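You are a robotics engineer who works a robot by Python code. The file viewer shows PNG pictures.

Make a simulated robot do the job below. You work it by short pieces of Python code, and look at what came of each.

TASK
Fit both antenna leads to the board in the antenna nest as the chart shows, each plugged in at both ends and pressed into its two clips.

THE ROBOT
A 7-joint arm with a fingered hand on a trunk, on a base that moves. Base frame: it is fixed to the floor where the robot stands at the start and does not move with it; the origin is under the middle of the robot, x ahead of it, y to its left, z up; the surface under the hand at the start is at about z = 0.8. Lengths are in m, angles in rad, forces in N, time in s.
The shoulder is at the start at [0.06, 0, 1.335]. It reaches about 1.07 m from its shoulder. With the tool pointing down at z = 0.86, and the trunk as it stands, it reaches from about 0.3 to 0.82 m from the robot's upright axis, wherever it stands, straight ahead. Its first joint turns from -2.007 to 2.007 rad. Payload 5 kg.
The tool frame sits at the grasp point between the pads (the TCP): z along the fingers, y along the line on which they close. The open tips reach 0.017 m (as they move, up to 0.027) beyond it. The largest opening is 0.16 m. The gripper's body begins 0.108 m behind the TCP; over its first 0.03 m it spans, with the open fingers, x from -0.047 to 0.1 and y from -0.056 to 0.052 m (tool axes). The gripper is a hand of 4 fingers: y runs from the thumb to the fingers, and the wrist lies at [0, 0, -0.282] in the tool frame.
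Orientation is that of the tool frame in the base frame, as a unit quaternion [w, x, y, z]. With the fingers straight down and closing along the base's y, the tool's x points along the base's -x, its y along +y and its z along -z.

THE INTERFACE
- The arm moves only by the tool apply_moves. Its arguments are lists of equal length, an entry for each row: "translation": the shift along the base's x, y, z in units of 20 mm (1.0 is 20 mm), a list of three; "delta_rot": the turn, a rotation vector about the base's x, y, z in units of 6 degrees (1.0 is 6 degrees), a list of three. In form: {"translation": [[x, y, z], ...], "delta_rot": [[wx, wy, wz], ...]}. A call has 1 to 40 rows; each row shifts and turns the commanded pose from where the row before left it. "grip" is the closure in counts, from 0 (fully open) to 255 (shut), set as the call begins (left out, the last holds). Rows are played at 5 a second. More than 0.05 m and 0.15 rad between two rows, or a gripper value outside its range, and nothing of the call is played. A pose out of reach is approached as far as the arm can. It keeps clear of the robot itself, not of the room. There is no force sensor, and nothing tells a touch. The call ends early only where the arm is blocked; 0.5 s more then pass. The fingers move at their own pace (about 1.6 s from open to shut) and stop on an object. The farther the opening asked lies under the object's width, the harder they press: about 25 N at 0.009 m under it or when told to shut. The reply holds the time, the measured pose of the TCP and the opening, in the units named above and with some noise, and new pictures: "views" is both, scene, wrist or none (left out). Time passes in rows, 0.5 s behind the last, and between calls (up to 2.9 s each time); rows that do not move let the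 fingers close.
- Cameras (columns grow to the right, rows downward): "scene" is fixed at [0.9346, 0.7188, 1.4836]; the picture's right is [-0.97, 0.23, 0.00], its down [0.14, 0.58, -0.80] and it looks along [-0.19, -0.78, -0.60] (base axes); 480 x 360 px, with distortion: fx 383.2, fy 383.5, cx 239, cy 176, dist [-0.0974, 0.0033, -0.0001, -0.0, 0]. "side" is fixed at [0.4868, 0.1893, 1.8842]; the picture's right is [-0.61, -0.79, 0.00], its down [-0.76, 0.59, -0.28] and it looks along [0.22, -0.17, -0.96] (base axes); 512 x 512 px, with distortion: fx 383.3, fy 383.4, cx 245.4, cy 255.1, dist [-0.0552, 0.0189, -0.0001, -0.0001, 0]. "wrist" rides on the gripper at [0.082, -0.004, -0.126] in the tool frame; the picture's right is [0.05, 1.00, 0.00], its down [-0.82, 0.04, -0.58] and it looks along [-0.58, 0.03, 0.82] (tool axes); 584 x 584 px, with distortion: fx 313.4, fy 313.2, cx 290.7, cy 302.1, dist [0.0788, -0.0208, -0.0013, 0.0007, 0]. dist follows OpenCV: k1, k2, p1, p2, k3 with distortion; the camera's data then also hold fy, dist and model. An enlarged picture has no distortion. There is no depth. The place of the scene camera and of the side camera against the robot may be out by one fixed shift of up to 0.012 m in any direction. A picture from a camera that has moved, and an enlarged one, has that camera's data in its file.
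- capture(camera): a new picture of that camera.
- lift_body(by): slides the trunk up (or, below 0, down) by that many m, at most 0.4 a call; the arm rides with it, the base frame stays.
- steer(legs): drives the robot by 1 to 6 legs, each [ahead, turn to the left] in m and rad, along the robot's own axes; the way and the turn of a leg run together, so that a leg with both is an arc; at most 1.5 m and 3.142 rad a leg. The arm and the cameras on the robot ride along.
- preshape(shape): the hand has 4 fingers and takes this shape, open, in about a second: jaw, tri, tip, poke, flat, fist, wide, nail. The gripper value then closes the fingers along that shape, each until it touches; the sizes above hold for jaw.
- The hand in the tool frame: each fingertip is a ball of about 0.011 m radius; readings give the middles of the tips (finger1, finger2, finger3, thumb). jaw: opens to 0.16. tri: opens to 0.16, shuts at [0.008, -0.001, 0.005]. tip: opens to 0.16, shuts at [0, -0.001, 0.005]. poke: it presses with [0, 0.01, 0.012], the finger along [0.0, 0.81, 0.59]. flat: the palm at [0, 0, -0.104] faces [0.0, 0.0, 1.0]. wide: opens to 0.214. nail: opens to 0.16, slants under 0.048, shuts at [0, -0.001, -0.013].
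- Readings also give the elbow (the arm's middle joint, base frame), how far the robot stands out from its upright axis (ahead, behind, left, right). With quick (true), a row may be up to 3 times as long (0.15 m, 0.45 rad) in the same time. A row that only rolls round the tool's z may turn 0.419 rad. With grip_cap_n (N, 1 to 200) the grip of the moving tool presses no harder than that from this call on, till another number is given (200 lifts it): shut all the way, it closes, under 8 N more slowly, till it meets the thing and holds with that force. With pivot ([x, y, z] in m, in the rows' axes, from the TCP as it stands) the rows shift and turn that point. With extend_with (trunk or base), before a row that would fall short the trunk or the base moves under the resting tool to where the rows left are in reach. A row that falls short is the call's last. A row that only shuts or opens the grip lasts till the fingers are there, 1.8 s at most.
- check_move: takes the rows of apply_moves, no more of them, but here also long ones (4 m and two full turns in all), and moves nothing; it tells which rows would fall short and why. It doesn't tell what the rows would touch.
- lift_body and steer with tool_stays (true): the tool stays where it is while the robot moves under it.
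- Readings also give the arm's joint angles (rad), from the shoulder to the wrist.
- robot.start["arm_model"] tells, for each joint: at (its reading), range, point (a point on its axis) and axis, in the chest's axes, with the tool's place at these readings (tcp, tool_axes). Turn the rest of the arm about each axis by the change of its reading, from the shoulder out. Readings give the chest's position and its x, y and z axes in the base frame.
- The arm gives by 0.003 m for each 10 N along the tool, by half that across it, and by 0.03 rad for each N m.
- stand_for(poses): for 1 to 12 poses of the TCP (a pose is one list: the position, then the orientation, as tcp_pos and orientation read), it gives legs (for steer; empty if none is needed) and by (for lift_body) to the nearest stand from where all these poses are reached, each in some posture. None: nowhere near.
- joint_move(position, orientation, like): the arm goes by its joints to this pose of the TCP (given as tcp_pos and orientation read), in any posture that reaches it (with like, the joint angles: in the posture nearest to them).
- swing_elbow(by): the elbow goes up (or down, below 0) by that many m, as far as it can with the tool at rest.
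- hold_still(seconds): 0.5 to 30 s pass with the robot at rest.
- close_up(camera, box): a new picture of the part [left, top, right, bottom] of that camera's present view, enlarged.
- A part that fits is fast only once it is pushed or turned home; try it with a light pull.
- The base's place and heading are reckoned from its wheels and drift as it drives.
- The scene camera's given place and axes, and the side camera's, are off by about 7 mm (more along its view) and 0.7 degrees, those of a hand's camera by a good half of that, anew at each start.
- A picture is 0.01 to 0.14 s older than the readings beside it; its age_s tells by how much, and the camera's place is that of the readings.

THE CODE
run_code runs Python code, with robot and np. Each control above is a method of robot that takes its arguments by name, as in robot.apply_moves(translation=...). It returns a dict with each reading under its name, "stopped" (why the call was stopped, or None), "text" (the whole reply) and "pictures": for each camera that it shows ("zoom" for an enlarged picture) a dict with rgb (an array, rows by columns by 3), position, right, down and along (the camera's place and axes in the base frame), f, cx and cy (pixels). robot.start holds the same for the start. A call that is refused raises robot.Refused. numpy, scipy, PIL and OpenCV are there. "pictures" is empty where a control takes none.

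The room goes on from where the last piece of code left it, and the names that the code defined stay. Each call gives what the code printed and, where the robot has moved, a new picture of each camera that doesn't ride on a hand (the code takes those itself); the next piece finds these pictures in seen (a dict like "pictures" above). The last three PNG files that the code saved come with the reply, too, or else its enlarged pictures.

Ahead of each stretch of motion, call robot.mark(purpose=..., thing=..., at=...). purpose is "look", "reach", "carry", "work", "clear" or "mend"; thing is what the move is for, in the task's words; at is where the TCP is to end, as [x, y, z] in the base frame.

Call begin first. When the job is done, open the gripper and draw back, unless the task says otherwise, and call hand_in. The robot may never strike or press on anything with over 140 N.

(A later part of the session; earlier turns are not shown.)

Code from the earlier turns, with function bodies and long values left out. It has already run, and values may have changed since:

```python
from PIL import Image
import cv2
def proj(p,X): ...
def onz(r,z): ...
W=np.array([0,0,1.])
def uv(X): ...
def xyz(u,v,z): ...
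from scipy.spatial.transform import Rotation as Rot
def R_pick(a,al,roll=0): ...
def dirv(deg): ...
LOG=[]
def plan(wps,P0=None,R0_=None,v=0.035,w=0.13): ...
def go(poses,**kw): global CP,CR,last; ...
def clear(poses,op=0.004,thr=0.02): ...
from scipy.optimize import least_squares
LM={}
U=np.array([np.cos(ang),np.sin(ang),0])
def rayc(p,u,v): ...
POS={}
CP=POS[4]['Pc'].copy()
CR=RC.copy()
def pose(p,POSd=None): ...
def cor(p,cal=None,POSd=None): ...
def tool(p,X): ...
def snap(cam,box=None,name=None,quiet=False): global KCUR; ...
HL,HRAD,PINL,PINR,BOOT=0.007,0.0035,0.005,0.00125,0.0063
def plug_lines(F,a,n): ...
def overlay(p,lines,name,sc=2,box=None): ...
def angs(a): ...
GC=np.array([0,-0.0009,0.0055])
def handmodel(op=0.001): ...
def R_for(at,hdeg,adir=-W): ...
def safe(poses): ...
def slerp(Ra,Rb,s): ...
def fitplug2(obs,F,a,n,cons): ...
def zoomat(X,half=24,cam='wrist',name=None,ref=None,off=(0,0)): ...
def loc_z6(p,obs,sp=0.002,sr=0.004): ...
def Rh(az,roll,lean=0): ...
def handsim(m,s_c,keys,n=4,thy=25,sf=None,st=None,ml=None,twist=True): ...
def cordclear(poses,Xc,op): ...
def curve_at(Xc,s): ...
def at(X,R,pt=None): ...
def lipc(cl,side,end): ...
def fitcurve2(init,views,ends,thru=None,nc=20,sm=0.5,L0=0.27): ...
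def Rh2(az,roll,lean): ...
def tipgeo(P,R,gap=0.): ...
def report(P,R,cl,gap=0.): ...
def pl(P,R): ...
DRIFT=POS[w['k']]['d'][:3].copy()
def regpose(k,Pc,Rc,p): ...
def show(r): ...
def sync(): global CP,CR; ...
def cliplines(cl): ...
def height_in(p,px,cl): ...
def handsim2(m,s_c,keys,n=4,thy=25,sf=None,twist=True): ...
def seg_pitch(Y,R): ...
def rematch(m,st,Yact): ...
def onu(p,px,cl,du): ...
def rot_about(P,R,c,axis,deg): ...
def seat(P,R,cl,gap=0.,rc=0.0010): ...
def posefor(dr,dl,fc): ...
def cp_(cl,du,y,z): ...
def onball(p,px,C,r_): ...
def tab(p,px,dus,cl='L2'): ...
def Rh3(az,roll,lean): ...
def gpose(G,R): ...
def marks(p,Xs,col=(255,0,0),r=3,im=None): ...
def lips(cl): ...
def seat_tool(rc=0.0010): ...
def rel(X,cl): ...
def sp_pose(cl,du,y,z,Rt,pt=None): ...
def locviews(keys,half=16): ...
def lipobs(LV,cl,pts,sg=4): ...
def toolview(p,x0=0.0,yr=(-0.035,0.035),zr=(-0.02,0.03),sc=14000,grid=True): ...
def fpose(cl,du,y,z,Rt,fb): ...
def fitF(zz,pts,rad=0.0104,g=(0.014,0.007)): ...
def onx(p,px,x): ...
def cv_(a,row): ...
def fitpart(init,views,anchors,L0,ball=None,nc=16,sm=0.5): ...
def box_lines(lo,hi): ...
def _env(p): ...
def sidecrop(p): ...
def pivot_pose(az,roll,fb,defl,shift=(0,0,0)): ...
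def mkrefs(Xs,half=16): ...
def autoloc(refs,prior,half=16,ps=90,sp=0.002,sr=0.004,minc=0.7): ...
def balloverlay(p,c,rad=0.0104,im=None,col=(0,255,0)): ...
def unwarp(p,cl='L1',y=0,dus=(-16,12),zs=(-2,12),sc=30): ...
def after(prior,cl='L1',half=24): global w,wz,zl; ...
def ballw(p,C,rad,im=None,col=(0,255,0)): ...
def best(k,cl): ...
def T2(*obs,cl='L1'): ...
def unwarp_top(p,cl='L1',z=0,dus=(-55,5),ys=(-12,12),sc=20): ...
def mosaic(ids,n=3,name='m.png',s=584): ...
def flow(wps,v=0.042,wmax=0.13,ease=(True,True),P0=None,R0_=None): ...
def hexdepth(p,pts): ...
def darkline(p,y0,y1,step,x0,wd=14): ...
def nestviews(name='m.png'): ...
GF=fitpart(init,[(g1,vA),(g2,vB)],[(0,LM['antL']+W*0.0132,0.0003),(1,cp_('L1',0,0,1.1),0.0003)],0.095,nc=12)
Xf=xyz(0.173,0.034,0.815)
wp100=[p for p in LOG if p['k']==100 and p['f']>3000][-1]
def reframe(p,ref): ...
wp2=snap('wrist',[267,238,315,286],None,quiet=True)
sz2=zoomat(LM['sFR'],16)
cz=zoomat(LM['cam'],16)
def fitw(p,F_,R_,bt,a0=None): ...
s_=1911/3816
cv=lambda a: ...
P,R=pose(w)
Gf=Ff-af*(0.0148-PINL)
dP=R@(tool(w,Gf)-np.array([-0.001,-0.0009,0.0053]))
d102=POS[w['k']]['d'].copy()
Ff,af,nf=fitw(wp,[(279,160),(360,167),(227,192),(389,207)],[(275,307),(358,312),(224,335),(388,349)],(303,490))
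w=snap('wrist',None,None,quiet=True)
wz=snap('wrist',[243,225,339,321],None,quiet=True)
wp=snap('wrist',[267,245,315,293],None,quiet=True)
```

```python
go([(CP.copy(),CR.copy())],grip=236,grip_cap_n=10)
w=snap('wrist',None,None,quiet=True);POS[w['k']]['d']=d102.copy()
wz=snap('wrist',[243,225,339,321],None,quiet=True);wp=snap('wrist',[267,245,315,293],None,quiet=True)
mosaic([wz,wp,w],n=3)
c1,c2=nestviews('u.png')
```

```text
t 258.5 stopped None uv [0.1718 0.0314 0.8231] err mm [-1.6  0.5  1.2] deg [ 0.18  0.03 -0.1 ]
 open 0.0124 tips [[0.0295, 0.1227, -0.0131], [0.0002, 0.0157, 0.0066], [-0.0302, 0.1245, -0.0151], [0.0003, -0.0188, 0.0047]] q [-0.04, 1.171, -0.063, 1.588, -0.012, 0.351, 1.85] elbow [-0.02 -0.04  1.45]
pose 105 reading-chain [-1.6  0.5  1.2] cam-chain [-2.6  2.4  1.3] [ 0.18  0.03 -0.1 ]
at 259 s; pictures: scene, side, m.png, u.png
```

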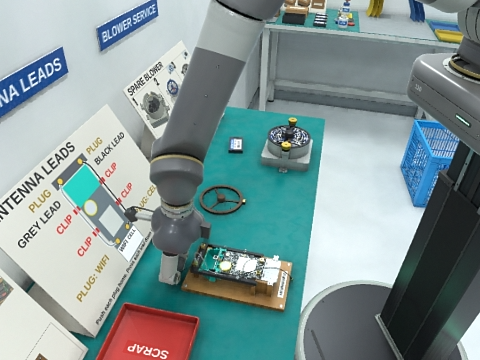

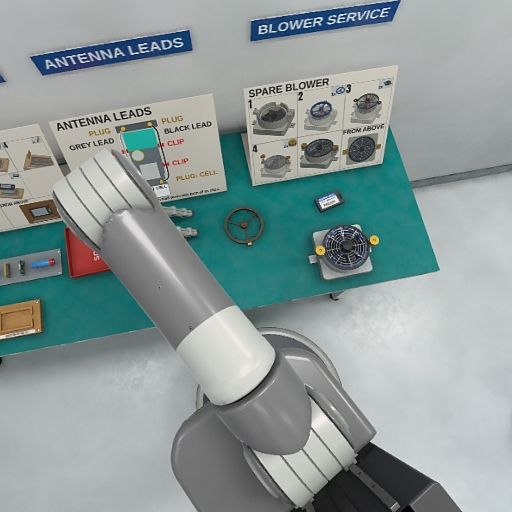

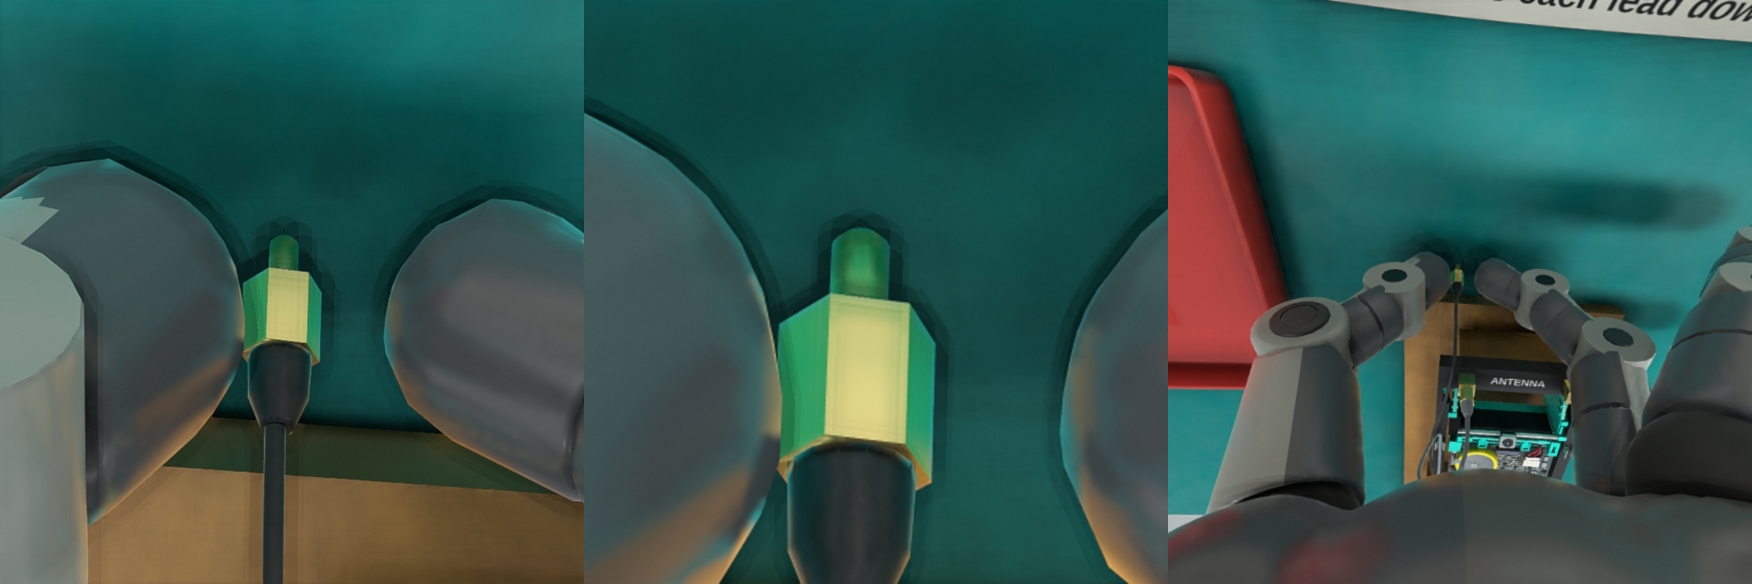

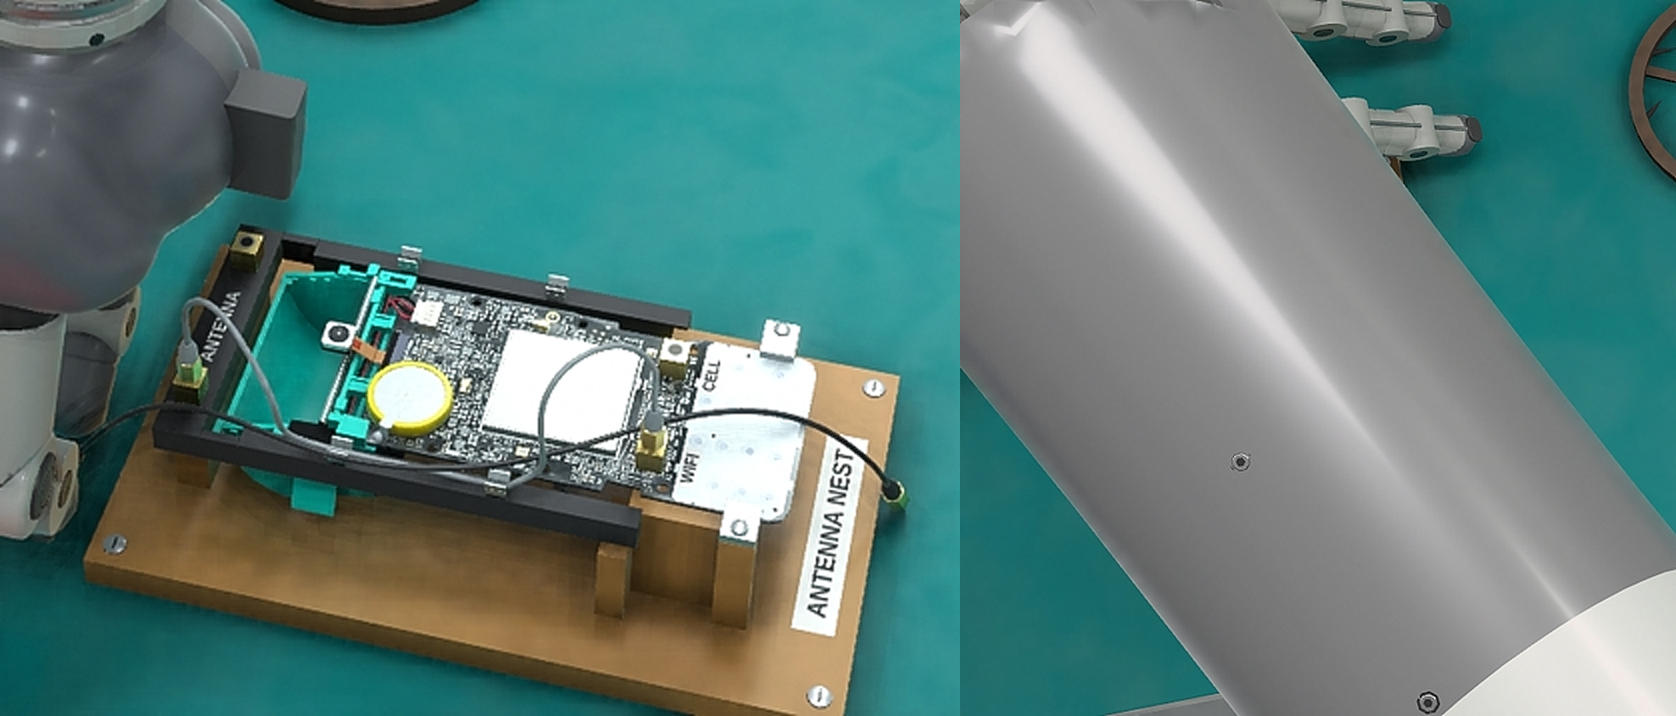

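```python
wp2=snap('wrist',[267,254,315,302],None,quiet=True)
cz=zoomat(LM['cam'],16);sz2=zoomat(LM['sFR'],16)
sn=snap('scene',None,None,quiet=True);f_c=zoomat(Xf,9,'scene',ref=sn)
mosaic([wp2['rgb'],f_c['rgb'],marks(sz2,[LM['sFR']]),marks(cz,[LM['cam']])],n=2)
```

```text
at 259 s; pictures: m.png
```

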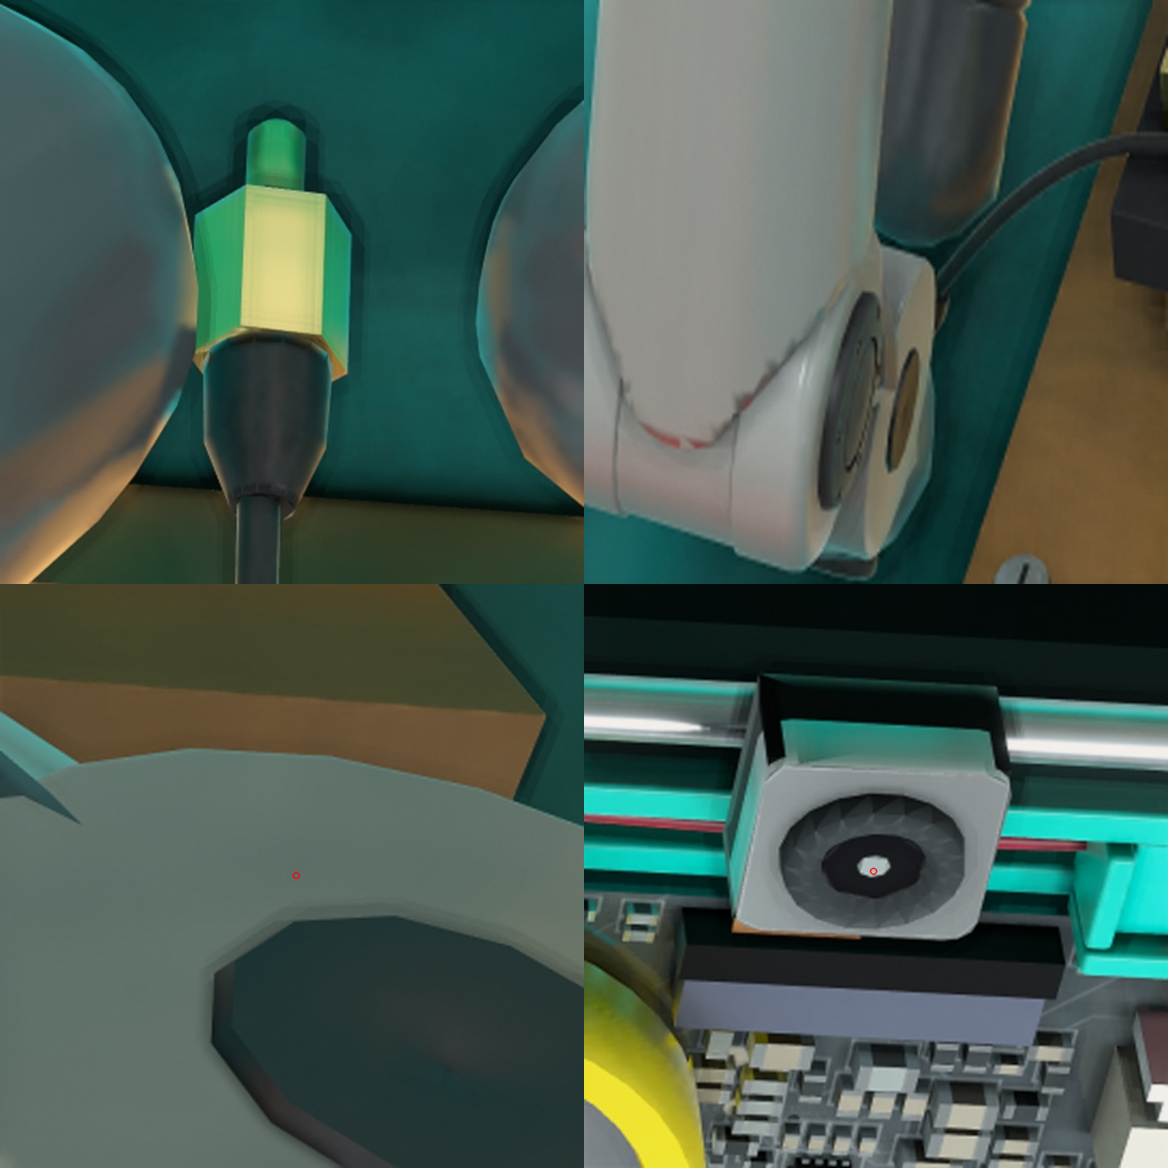

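```python
Ff,af,nf=fitw(wp2,[(246,185),(326,194),(197,213),(351,233)],[(242,326),(321,335),(193,354),(347,375)],(259,505))
print('boot end',uv(Ff-af*(HL+BOOT)),'tip',uv(Ff+af*PINL))
Xb_=T2((wp2,(259,505)),(f_c,((938-584)*480/584,297*358/584)));print(uv(Xb_))
print([round(np.degrees(np.arctan2((nf*np.cos(t)+np.cross(af,nf)*np.sin(t))@np.cross(af,pose(w)[1][:,1]),(nf*np.cos(t)+np.cross(af,nf)*np.sin(t))@pose(w)[1][:,1])),1) for t in np.arange(3)*np.pi/3])
```

```text
fit res [-12.7   7.5   6.3   9.9  20.  -11.2 -10.4 -16.1 -16.3  14.4   6.2  16.8  16.3  -4.3 -11.2  -9.8   5.1 -18.9] []
  grip pt tool [ 22.6  -3.  -35.7] axis [0.217 0.016 0.976] tip z 0.8464 az -0.2 droop 72.5
boot end [0.1907 0.0363 0.8634] tip [0.196  0.0363 0.8464]
[ 79.9  -2.1 -25.7] [0.34 0.34]
[0.1636 0.0355 0.8192]
[np.float64(-25.4), np.float64(34.6), np.float64(94.6)]
at 259 s; pictures: none, as the robot has not moved
```

```python
def fitw2(p,F_,R_,bt,B0,a0,extra=[],cons=lambda F,a:[]):
    P,R=pose(p);obs=[(p,'F',*a,1.5) for a in F_]+[(p,'R',*a,1.5) for a in R_]+([(p,'boot',*bt,4)] if bt else [])+extra
    F,a,n=fitplug2(obs,B0+a0*(HL+BOOT),a0,R[:,1],cons)
    G=F-a*(0.0148-PINL);print('  14.8 pt tool',(tool(p,G)*1e3).round(1),'axis',(R.T@a).round(3),'tip',uv(F+a*PINL),angs(a));return F,a,n
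a0=np.cos(np.radians(55))*U-np.sin(np.radians(55))*W
args=(wp2,[(246,185),(326,194),(197,213),(351,233)],[(242,326),(321,335),(193,354),(347,375)],(259,505),Xb_,a0)
_=fitw2(*args)
Ff,af,nf=fitw2(*args,extra=[(f_c,'boot',(938-584)*480/584,297*358/584,2)])
```

```text
fit res [ 0.9  0.1  0.4  0.6 -0.8  0.6  0.6 -0.  -0.3  0.6  0.8  1.  -2.6  0.   0.6 -1.7  1.2 -3.1] []
  14.8 pt tool [-6.8 -2.6  5.6] axis [0.512 0.003 0.859] tip [0.1745 0.0354 0.8048] az 2.2 droop 54.3
fit res [ 1.   0.3  0.3  0.8 -0.6  0.5  0.5 -0.1 -0.4  0.6  0.6  0.9 -2.4 -0.2  0.4 -1.9  1.2 -3.2  0.9 -1. ] []
  14.8 pt tool [-7.1 -2.6  6.2] axis [0.515 0.004 0.857] tip [0.1743 0.0354 0.8043] az 2.0 droop 54.1
at 259 s; pictures: none, as the robot has not moved
```

```python
P,R=pose(w);Rt=R_pick(dirv(10),0)
def aim(Xw,pt,Rt):
    """chain pose that puts tool point pt on Xw, by the present localization"""
    P,R=pose(w);Pt=Xw-Rt@np.array(pt);return CP+(Pt-P),Rt@R.T@CR,Pt
G12=Ff-af*(0.0128-PINL)
Pc_,Rc_,Pt=aim(G12,[0.0002,-0.0009,0.005],Rt)
print(uv(Pt),(Pc_-CP)*1e3);clear([(Pt,Rt)],0.012,0.006)
go(plan([(Pc_,Rc_,0.004)],w=0.06))
w=snap('wrist',None,None,quiet=True);POS[w['k']]['d']=d102.copy()
wp=snap('wrist',[267,245,315,293],None,quiet=True)
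cz=zoomat(LM['cam'],16);sn=snap('scene',None,None,quiet=True);f_c=zoomat(Xf,9,'scene',ref=sn)
mosaic([overlay(wp,plug_lines(Ff,af,nf),None,sc=1),wp['rgb'],marks(cz,[LM['cam']]),f_c['rgb']],n=2)
```

```text
[0.1667 0.0342 0.8196] [-4.2141  3.8446 -3.3665]
clear {('nails', 'table'): (0.0006, 0), ('nails', 'plate'): (0.0039, 0), ('thtip', 'table'): (0.0031, 0), ('thtip', 'plate'): (0.0005, 0), ('ftip', 'table'): (0.0029, 0)}
t 259.9 stopped None uv [0.1676 0.0335 0.8195] err mm [-0.2  0.4  0.9] deg [ 0.13 -0.09 -0.09]
 open 0.0124 tips [[0.0299, 0.1253, -0.0157], [0.0002, 0.0157, 0.0066], [-0.0302, 0.1245, -0.0151], [0.0003, -0.0188, 0.0047]] q [0.007, 1.201, -0.016, 1.511, -0.096, 0.497, 1.691] elbow [-0.01 -0.05  1.44]
pose 106 reading-chain [-0.2  0.4  0.9] cam-chain [-2.2  1.8  1. ] [ 0.13 -0.09 -0.09]
at 260 s; pictures: scene, side, m.png
```

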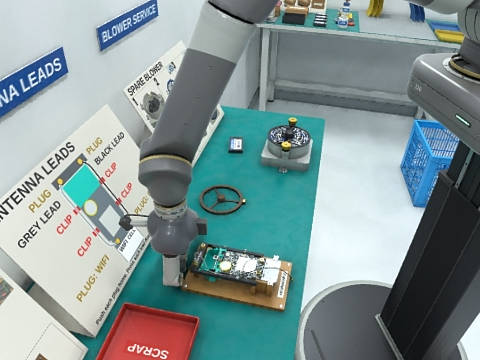

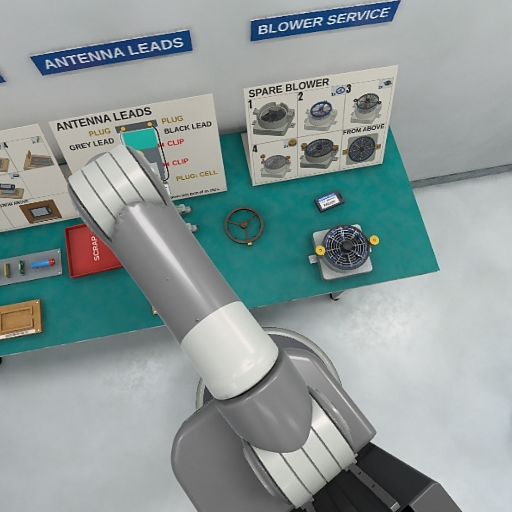

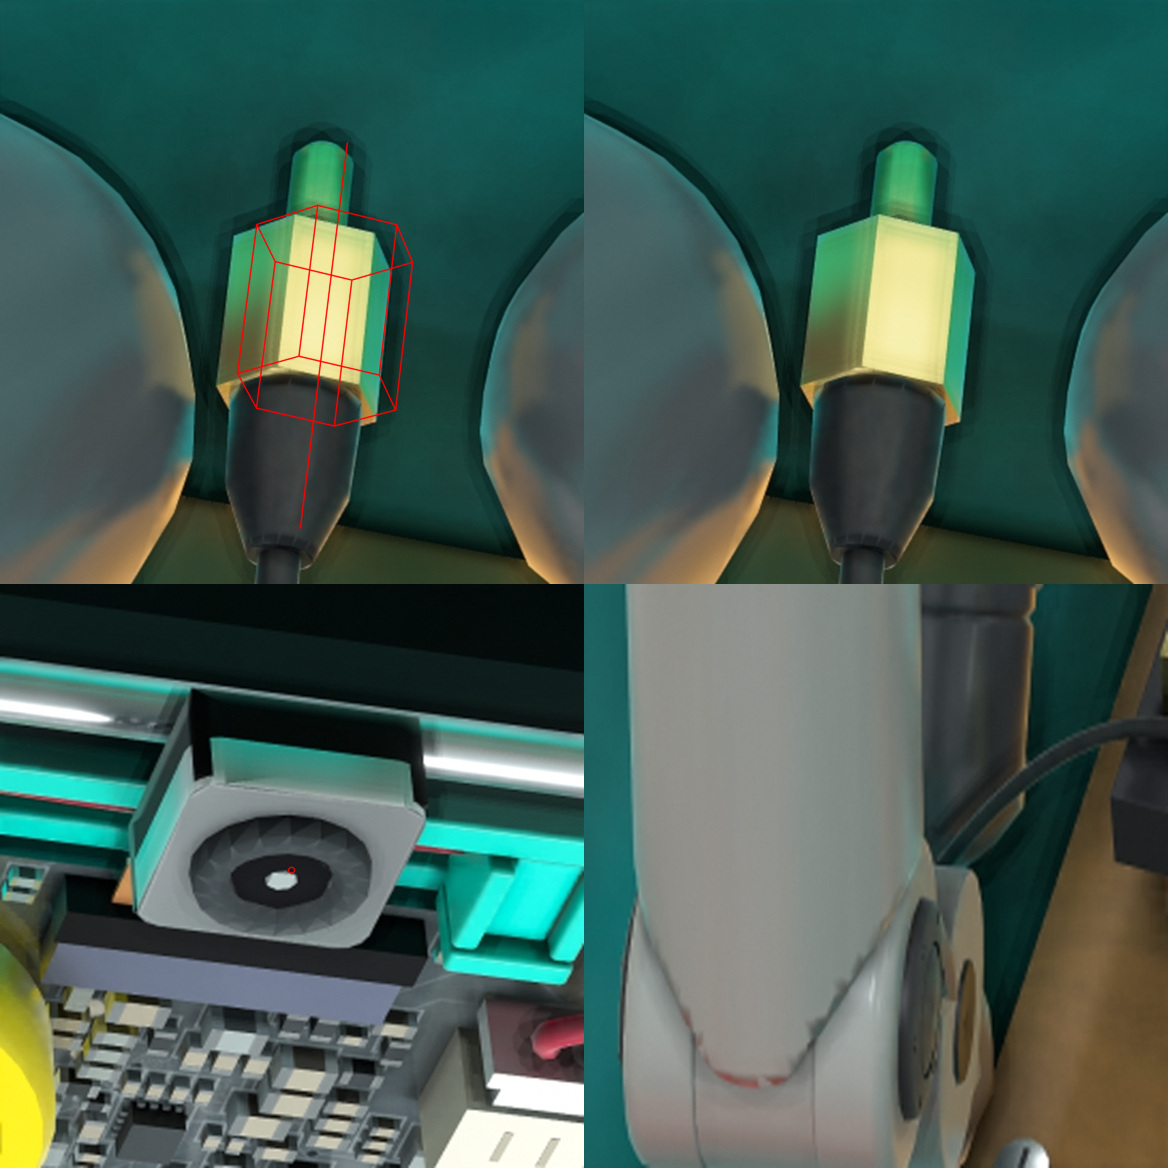

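```python
Pg=CP+CR@np.array([-0.0004,-0.0008,0])
go([(Pg,CR.copy())]*4,grip=254,grip_cap_n=7)
w=snap('wrist',None,None,quiet=True);POS[w['k']]['d']=d102.copy()
wz=snap('wrist',[243,225,339,321],None,quiet=True);wp=snap('wrist',[267,245,315,293],None,quiet=True)
mosaic([wz,wp],n=2)
```

```text
t 261.8 stopped None uv [0.1674 0.0344 0.8195] err mm [0.2 0.4 0.9] deg [ 0.13 -0.09 -0.09]
 open 0.0027 tips [[0.0304, 0.1097, -0.004], [0.0002, 0.0119, 0.0071], [-0.0302, 0.1102, -0.0033], [0.0, -0.0145, 0.0045]] q [0.003, 1.203, -0.016, 1.51, -0.096, 0.497, 1.693] elbow [-0.01 -0.05  1.44]
pose 107 reading-chain [0.2 0.4 0.9] cam-chain [-2.8  2.2  0.5] [ 0.13 -0.09 -0.09]
at 262 s; pictures: scene, side, m.png
```

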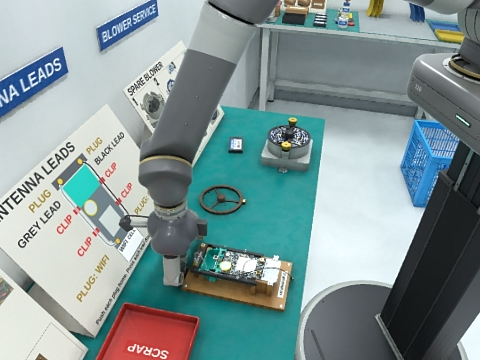

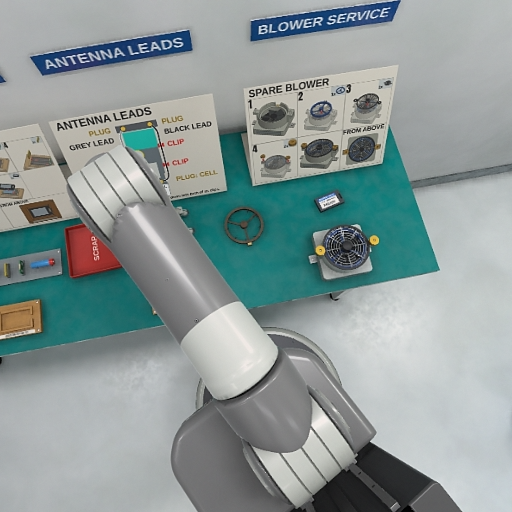

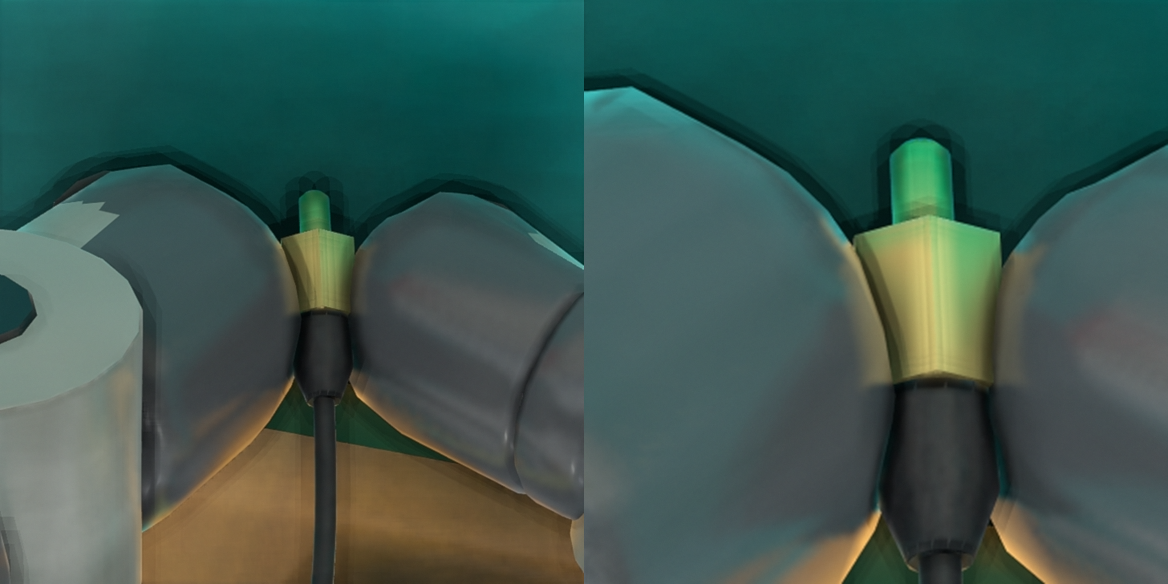

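```python
P,R=pose(w)
Ff,af,nf=fitw2(wp,[(348,215),(271,234),(417,232)],[(356,370)],(359,557),Ff-af*(HL+BOOT),af,extra=[(wp,'tip',336,150,5)],cons=lambda F,a:[(tool(w,F-a*0.008)-np.array([0,-0.001,0.0052]))@np.array([0.81,0,-0.59])/0.001])
TIPt=tool(w,Ff+af*PINL);ATf=R.T@af;print('tip tool',TIPt,'pinch at',(TIPt-GC)@ATf)
def inspose(J,h,up,at=None,tp=None):
    at=ATf if at is None else at;tp=TIPt if tp is None else tp
    Ri=R_for(at,h);return J+W*up-Ri@tp,Ri
for h in (100,115,130,145,160,175,190,205):
    Pi=inspose(LM['antR'],h,-0.0045);print(h,end=' ');clear([Pi],-0.011,0.004)
print(handmodel(-0.011)['thtip'][0],handmodel(-0.011)['ftip'][0],handmodel(-0.011)['nails'])
```

```text
fit res [ 2.8 -1.2 -1.5  5.5  1.2 -4.7 -1.7  3.8 -3.4 -5.1  1.3 -5.3] [-2.1]
  14.8 pt tool [-2.9  0.5  5.5] axis [ 0.736 -0.044  0.676] tip [0.1743 0.0365 0.804 ] az 13.4 droop 42.5
tip tool [ 0.008  -0.0001  0.0155] pinch at 0.01258978386965013
100 clear {('nails', 'frame'): (0.0026, 0), ('nails', 'antR'): (-0.0006, 0), ('thtip', 'frame'): (0.0033, 0), ('thtip', 'antR'): (-0.0029, 0), ('ftip', 'board'): (0.0034, 0), ('ftip', 'antR'): (-0.0028, 0)}
115 clear {('nails', 'frame'): (0.0016, 0), ('nails', 'antR'): (-0.0011, 0), ('thtip', 'frame'): (0.0033, 0), ('thtip', 'antR'): (-0.0028, 0), ('ftip', 'board'): (0.0036, 0), ('ftip', 'antR'): (-0.0028, 0)}
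130 clear {('nails', 'frame'): (0.001, 0), ('nails', 'board'): (0.0038, 0), ('nails', 'antR'): (-0.0013, 0), ('thtip', 'frame'): (0.0033, 0), ('thtip', 'antR'): (-0.003, 0), ('ftip', 'board'): (0.0038, 0), ('ftip', 'antR'): (-0.0028, 0)}
145 clear {('nails', 'frame'): (0.001, 0), ('nails', 'board'): (0.0033, 0), ('nails', 'antR'): (-0.0008, 0), ('thtip', 'frame'): (0.0033, 0), ('thtip', 'antR'): (-0.0033, 0), ('ftip', 'antR'): (-0.0028, 0)}
160 clear {('nails', 'frame'): (0.001, 0), ('nails', 'board'): (0.003, 0), ('nails', 'antR'): (-0.0005, 0), ('thtip', 'frame'): (0.0033, 0), ('thtip', 'antR'): (-0.0034, 0), ('ftip', 'antR'): (-0.0028, 0), ('cam', 'chart'): (0.0004, 0), ('wrist', 'chart'): (0.0011, 0)}
175 clear {('nails', 'frame'): (0.001, 0), ('nails', 'board'): (0.003, 0), ('nails', 'antR'): (-0.0004, 0), ('thtip', 'frame'): (0.0033, 0), ('thtip', 'antR'): (-0.0031, 0), ('ftip', 'antR'): (-0.0028, 0), ('cam', 'chart'): (-0.0065, 0), ('wrist', 'chart'): (-0.0077, 0)}
190 clear {('nails', 'frame'): (0.001, 0), ('nails', 'board'): (0.0003, 0), ('nails', 'antR'): (-0.0006, 0), ('thtip', 'frame'): (0.0033, 0), ('thtip', 'board'): (0.004, 0), ('thtip', 'antR'): (-0.0029, 0), ('ftip', 'antR'): (-0.0028, 0), ('cam', 'chart'): (-0.0035, 0), ('wrist', 'chart'): (-0.0033, 0)}
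205 clear {('nails', 'frame'): (0.001, 0), ('nails', 'board'): (-0.0002, 0), ('nails', 'antR'): (-0.0011, 0), ('thtip', 'frame'): (0.0033, 0), ('thtip', 'board'): (0.0031, 0), ('thtip', 'antR'): (-0.0028, 0), ('ftip', 'antR'): (-0.0028, 0)}
(array([ 0.    , -0.007 ,  0.0045]), np.float64(0.0122)) (array([0.    , 0.0035, 0.0065]), np.float64(0.0104)) [(array([-0.006 , -0.011 ,  0.0192]), 0.0), (array([ 0.006 , -0.011 ,  0.0192]), 0.0), (array([-0.0055,  0.0005,  0.018 ]), 0.0), (array([0.0055, 0.0005, 0.018 ]), 0.0)]
at 262 s; pictures: none, as the robot has not moved
```

```python
wq=snap('wrist',[271,252,319,300],None,quiet=True)
Image.fromarray(cv2.resize(wq['rgb'],None,fx=2,fy=2,interpolation=cv2.INTER_CUBIC)).save('m.png')
```

```text
at 262 s; pictures: m.png
```

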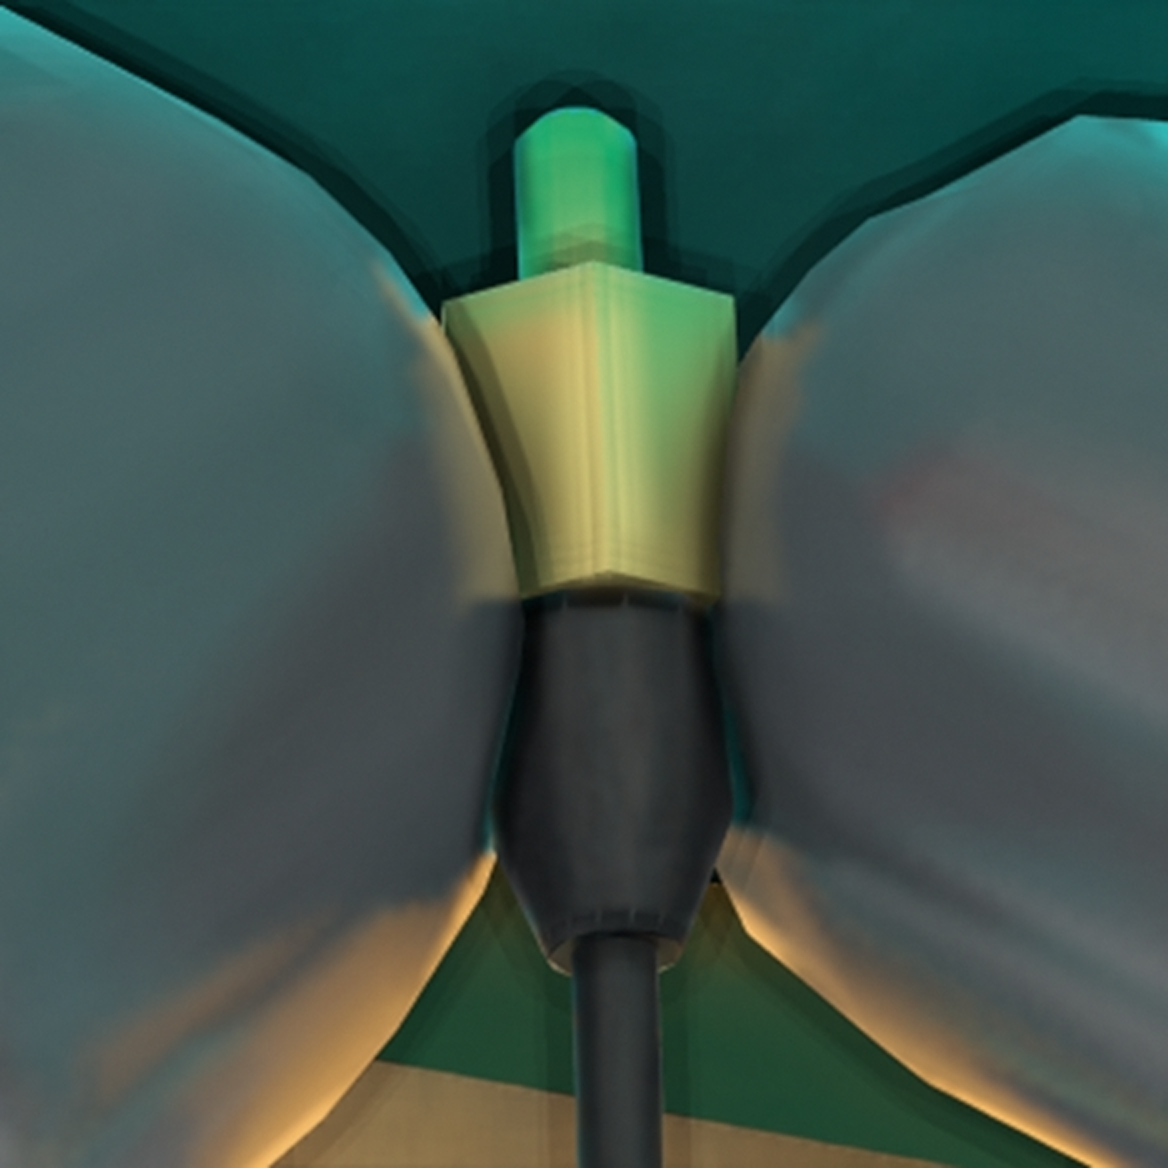

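```python
h2=lambda *a:[(x/2-0.25,y/2-0.25) for x,y in a]
P,R=pose(w);a0=R@np.array([0.55,-0.05,0.83]);a0/=np.linalg.norm(a0)
def fitplug3(p,corners,axpts,F0,a0,nrm,cons=lambda F,a:[],extra=[]):
    """corners: (end 0 front/1 rear, angle deg from the corner facing nrm, px); axpts: (dist ahead of the front face, px, sigma)"""
    n=nrm-a0*(nrm@a0);n/=np.linalg.norm(n);R0_=np.c_[n,np.cross(a0,n),a0];q=cor(p)
    def f(x):
        Rn=Rot.from_rotvec(x[3:]).as_matrix()@R0_;F=x[:3];res=[]
        for e,t,a in corners:
            X=F-Rn[:,2]*HL*e+HRAD*(np.cos(np.radians(t))*Rn[:,0]+np.sin(np.radians(t))*Rn[:,1]);res+=list((proj(q,X)-a)/1.2)
        for d,a,s in axpts: res+=list((proj(q,F+Rn[:,2]*d)-a)/s)
        for pp,d,a,s in extra: res+=list((proj(cor(pp),F+Rn[:,2]*d)-a)/s)
        return np.array(res+list(cons(F,Rn[:,2])))
    s=least_squares(f,np.r_[F0,0,0,0],x_scale=np.r_[[0.001]*3,[0.1]*3]);Rn=Rot.from_rotvec(s.x[3:]).as_matrix()@R0_
    print('res',s.fun.round(1));F,a=s.x[:3],Rn[:,2];P,R=pose(p)
    print('  tip tool',(tool(p,F+a*PINL)*1e3).round(1),'axis',(R.T@a).round(3),'tip',uv(F+a*PINL),angs(a));return F,a,Rn[:,1]
cn=[(0,0,h2((593,261))[0]),(0,-60,h2((443,305))[0]),(0,60,h2((735,297))[0]),(1,0,h2((608,571))[0])]
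ax=[(PINL,h2((576,134))[0],3),(-(HL+BOOT),h2((615,953))[0],4)]
Ff,af,nf=fitplug3(wq,cn,ax,P+R@GC+a0*0.008,a0,R[:,0])
TIPt=tool(w,Ff+af*PINL);ATf=R.T@af;print('pinch at',(TIPt-GC)@ATf,'line offset',np.linalg.norm(np.cross(TIPt-GC,ATf)))
for h in (110,125,140,155,170):
    Pi=inspose(LM['antR'],h,-0.0045);print(h,end=' ');clear([Pi],0.0065,0.02)
```

```text
res [-0.2 -0.  -1.2  0.   1.3  0.3  0.1  0.6 -0.1 -0.2  0.  -2.9]
  tip tool [ 9.4 -0.5 10.2] axis [ 0.556 -0.071  0.828] tip [0.1757 0.0371 0.8093] az 17.3 droop 55.8
pinch at 0.009085110433599919 line offset 0.005317489627405006
110 clear {('nails', 'frame'): (-0.0011, 0), ('nails', 'board'): (-0.0023, 0), ('nails', 'antR'): (0.008, 0), ('thtip', 'frame'): (0.0009, 0), ('thtip', 'board'): (0.0099, 0), ('thtip', 'antR'): (-0.0003, 0), ('ftip', 'frame'): (0.0013, 0), ('ftip', 'board'): (0.0001, 0), ('ftip', 'antR'): (0.0001, 0), ('f2', 'frame'): (0.0132, 0), ('f2', 'board'): (0.0166, 0)}
125 clear {('nails', 'frame'): (-0.0011, 0), ('nails', 'board'): (-0.0023, 0), ('nails', 'antR'): (0.0086, 0), ('thtip', 'frame'): (-0.0003, 0), ('thtip', 'board'): (0.0073, 0), ('thtip', 'antR'): (-0.0004, 0), ('ftip', 'frame'): (0.0013, 0), ('ftip', 'board'): (0.0001, 0), ('ftip', 'antR'): (-0.0001, 0), ('f2', 'frame'): (0.0149, 0)}
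140 clear {('nails', 'frame'): (-0.0011, 0), ('nails', 'board'): (-0.0023, 0), ('nails', 'antR'): (0.0083, 0), ('thtip', 'frame'): (-0.0009, 0), ('thtip', 'board'): (0.0042, 0), ('thtip', 'antR'): (0.0001, 0), ('ftip', 'frame'): (0.0013, 0), ('ftip', 'board'): (0.0001, 0), ('ftip', 'antR'): (-0.0008, 0), ('th', 'antR'): (0.0195, 0), ('f2', 'frame'): (0.0168, 0)}
155 clear {('nails', 'frame'): (-0.0045, 0), ('nails', 'board'): (0.0008, 0), ('nails', 'antR'): (0.0074, 0), ('thtip', 'frame'): (-0.0009, 0), ('thtip', 'board'): (0.0012, 0), ('thtip', 'antL'): (0.0197, 0), ('thtip', 'antR'): (0.001, 0), ('ftip', 'frame'): (0.0013, 0), ('ftip', 'board'): (0.0006, 0), ('ftip', 'antR'): (-0.0013, 0), ('th', 'frame'): (0.0181, 0), ('th', 'antR'): (0.0191, 0), ('f2', 'frame'): (0.0178, 0)}
170 clear {('nails', 'frame'): (-0.0045, 0), ('nails', 'board'): (0.001, 0), ('nails', 'antR'): (0.0069, 0), ('thtip', 'frame'): (-0.0009, 0), ('thtip', 'board'): (-0.0011, 0), ('thtip', 'antL'): (0.018, 0), ('thtip', 'antR'): (0.001, 0), ('ftip', 'frame'): (0.0013, 0), ('ftip', 'board'): (0.0016, 0), ('ftip', 'antR'): (-0.0012, 0), ('th', 'frame'): (0.0148, 0), ('th', 'antL'): (0.0194, 0), ('th', 'antR'): (0.0191, 0), ('f2', 'frame'): (0.0176, 0)}
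at 262 s; pictures: none, as the robot has not moved
```

```python
tipw=onz(rayc(wq,*h2((576,134))[0]),0.8052);TIPt=tool(w,tipw);print(TIPt,'pinch at',(TIPt-GC)@ATf,np.linalg.norm(np.cross(TIPt-GC,ATf)))
for h in (110,120,130,140):
    Pi=inspose(LM['antR'],h,-0.0045);print(h,end=' ');clear([Pi],0.0065,0.008)
Ph,Ri=inspose(LM['antR'],128,0.011)
Rc0=CR.copy();off=np.array([0.0003,0.001,0.001])
g=lambda u,v,z,R_:(xyz(u,v,z)-R_@GC-off,R_)
ps=flow([(*g(0.167,0.038,0.83,Rc0),0.012),(*g(0.163,0.052,0.865,Rc0),0.02),(*g(0.155,0.060,0.897,slerp(Rc0,Ri,0.05)),0.02),(*g(0.150,0.035,0.913,slerp(Rc0,Ri,0.25)),0.02),(*g(0.142,-0.005,0.905,slerp(Rc0,Ri,0.7)),0.02),(Ph-off+W*0.012+U*0.002,Ri,0.02),(Ph-off,Ri,0.008)],wmax=0.12)
clear(ps[1:],0.0065,0.008);cordclear(ps,GF,0.0065);safe(ps)
print(np.round([min(np.linalg.norm(GF-(p+r@TIPt),axis=1).min() for p,r in ps)],4))
```

```text
[ 0.0073 -0.0003  0.0142] pinch at 0.011256381134739514 0.0018173179195963786
110 clear {('nails', 'frame'): (0.001, 0), ('nails', 'board'): (-0.0002, 0), ('nails', 'antR'): (0.0063, 0), ('thtip', 'frame'): (0.0036, 0), ('thtip', 'antR'): (0.0008, 0), ('ftip', 'frame'): (0.0034, 0), ('ftip', 'board'): (0.0022, 0), ('ftip', 'antR'): (-0.0001, 0)}
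120 clear {('nails', 'frame'): (0.001, 0), ('nails', 'board'): (-0.0002, 0), ('nails', 'antR'): (0.0062, 0), ('thtip', 'frame'): (0.003, 0), ('thtip', 'antR'): (0.0004, 0), ('ftip', 'frame'): (0.0034, 0), ('ftip', 'board'): (0.0022, 0), ('ftip', 'antR'): (-0.0005, 0)}
130 clear {('nails', 'frame'): (0.001, 0), ('nails', 'board'): (-0.0002, 0), ('nails', 'antR'): (0.0057, 0), ('thtip', 'frame'): (0.0023, 0), ('thtip', 'antR'): (0.0003, 0), ('ftip', 'frame'): (0.0034, 0), ('ftip', 'board'): (0.0023, 0), ('ftip', 'antR'): (-0.0009, 0)}
140 clear {('nails', 'frame'): (0.001, 0), ('nails', 'board'): (0.0001, 0), ('nails', 'antR'): (0.0051, 0), ('thtip', 'frame'): (0.0017, 0), ('thtip', 'antR'): (0.0003, 0), ('ftip', 'frame'): (0.0034, 0), ('ftip', 'board'): (0.0026, 0), ('ftip', 'antR'): (-0.0011, 0)}
flow 18 max step 0.022 0.118
clear {}
cord clearance {}
rows 18 net turn 71.0
[0.0301]
at 262 s; pictures: scene, side
```

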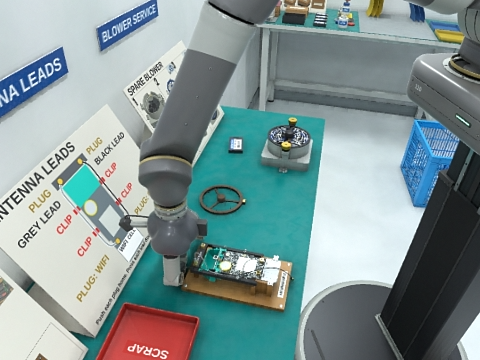

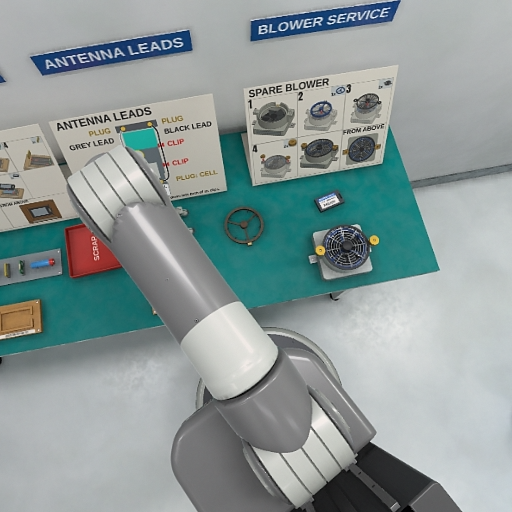

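```python
robot.mark(purpose='carry',thing='black lead, far plug',at=[float(x) for x in Ph-DRIFT])
ps=flow([(*g(0.167,0.038,0.83,Rc0),0.012),(*g(0.163,0.052,0.865,Rc0),0.02),(*g(0.155,0.060,0.897,slerp(Rc0,Ri,0.05)),0.02),(*g(0.150,0.040,0.912,slerp(Rc0,Ri,0.22)),0.02)],wmax=0.12)
go(ps)
w=snap('wrist',None,None,quiet=True);POS[w['k']]['d']=d102.copy()
wp=snap('wrist',[267,245,315,293],None,quiet=True)
c1,c2=nestviews('u.png');mosaic([w,wp],n=2)
```

```text
flow 9 max step 0.019 0.098
t 264.1 stopped None uv [0.1486 0.0374 0.9181] err mm [-2.1  0.6  1.7] deg [-0.06 -0.03  0.1 ]
 open 0.0037 tips [[0.0302, 0.1034, 0.0003], [-0.0008, 0.0119, 0.0065], [-0.0298, 0.1112, -0.0029], [0.0, -0.0145, 0.0045]] q [0.058, 1.011, 0.017, 1.58, -0.07, 0.759, 1.738] elbow [-0.03 -0.07  1.51]
pose 108 reading-chain [-2.1  0.6  1.7] cam-chain [-2.8  1.6  1.5] [-0.06 -0.03  0.1 ]
at 264 s; pictures: scene, side, u.png, m.png
```

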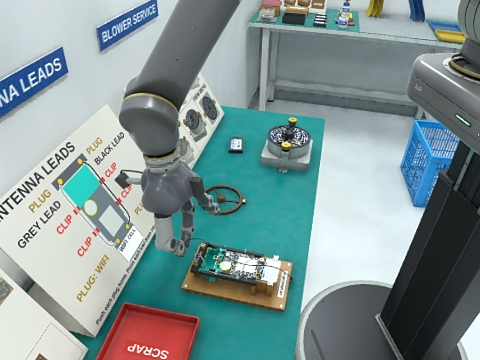

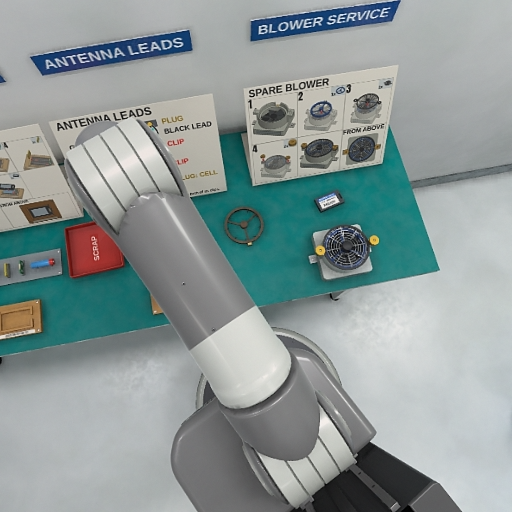

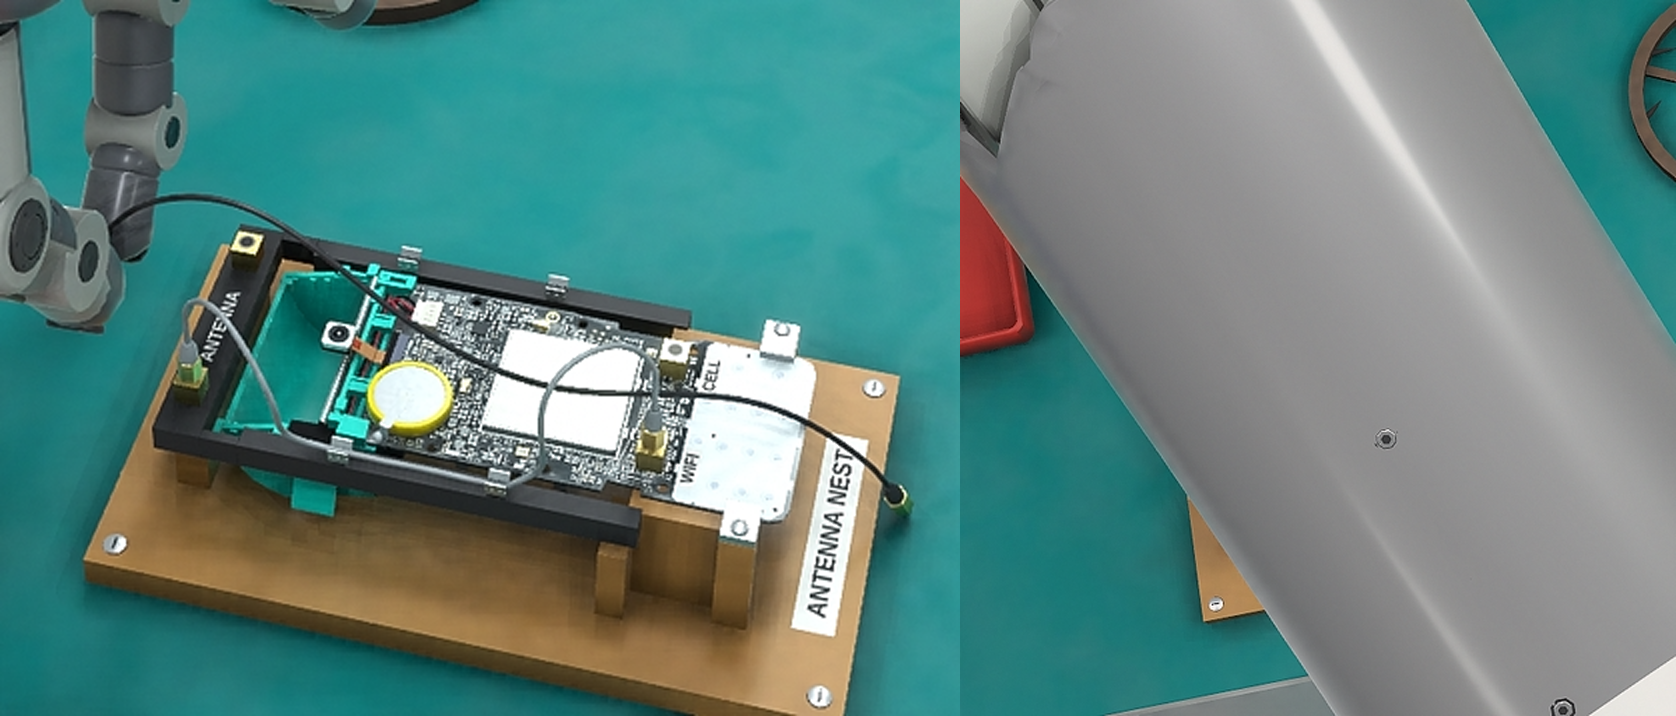

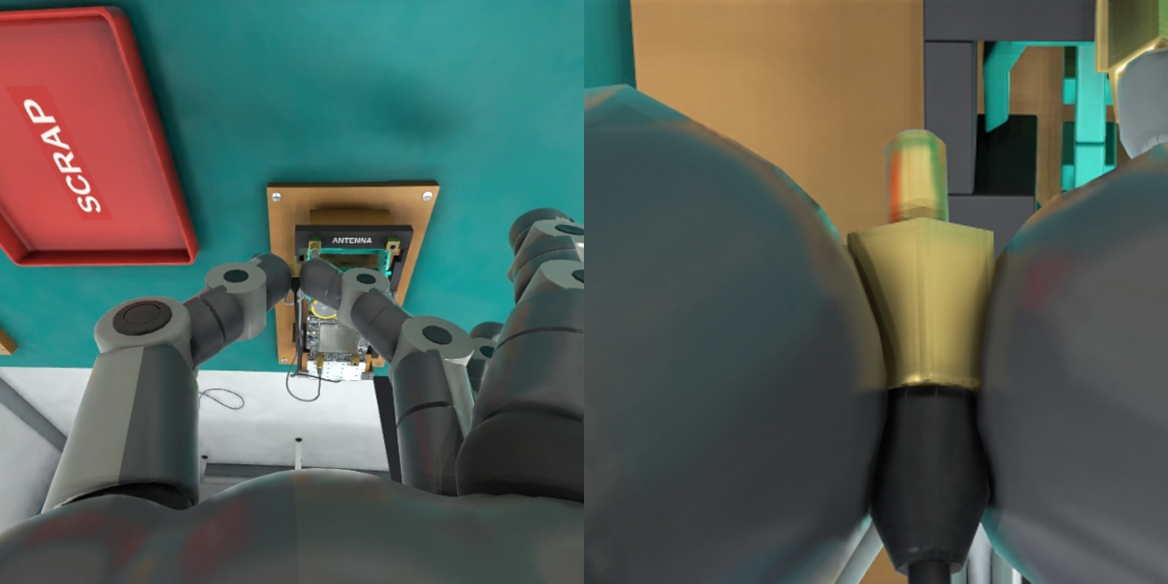

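```python
wq=snap('wrist',[271,252,319,300],None,quiet=True)
sn=snap('scene',None,None,quiet=True);P,R=pose(w);f_c=zoomat(P+R@TIPt,9,'scene',ref=sn)
Image.fromarray(np.hstack([cv2.resize(wq['rgb'],None,fx=2,fy=2,interpolation=cv2.INTER_CUBIC),cv2.resize(f_c['rgb'],(600,1168))])).save('m.png')
```

```text
at 264 s; pictures: m.png
```

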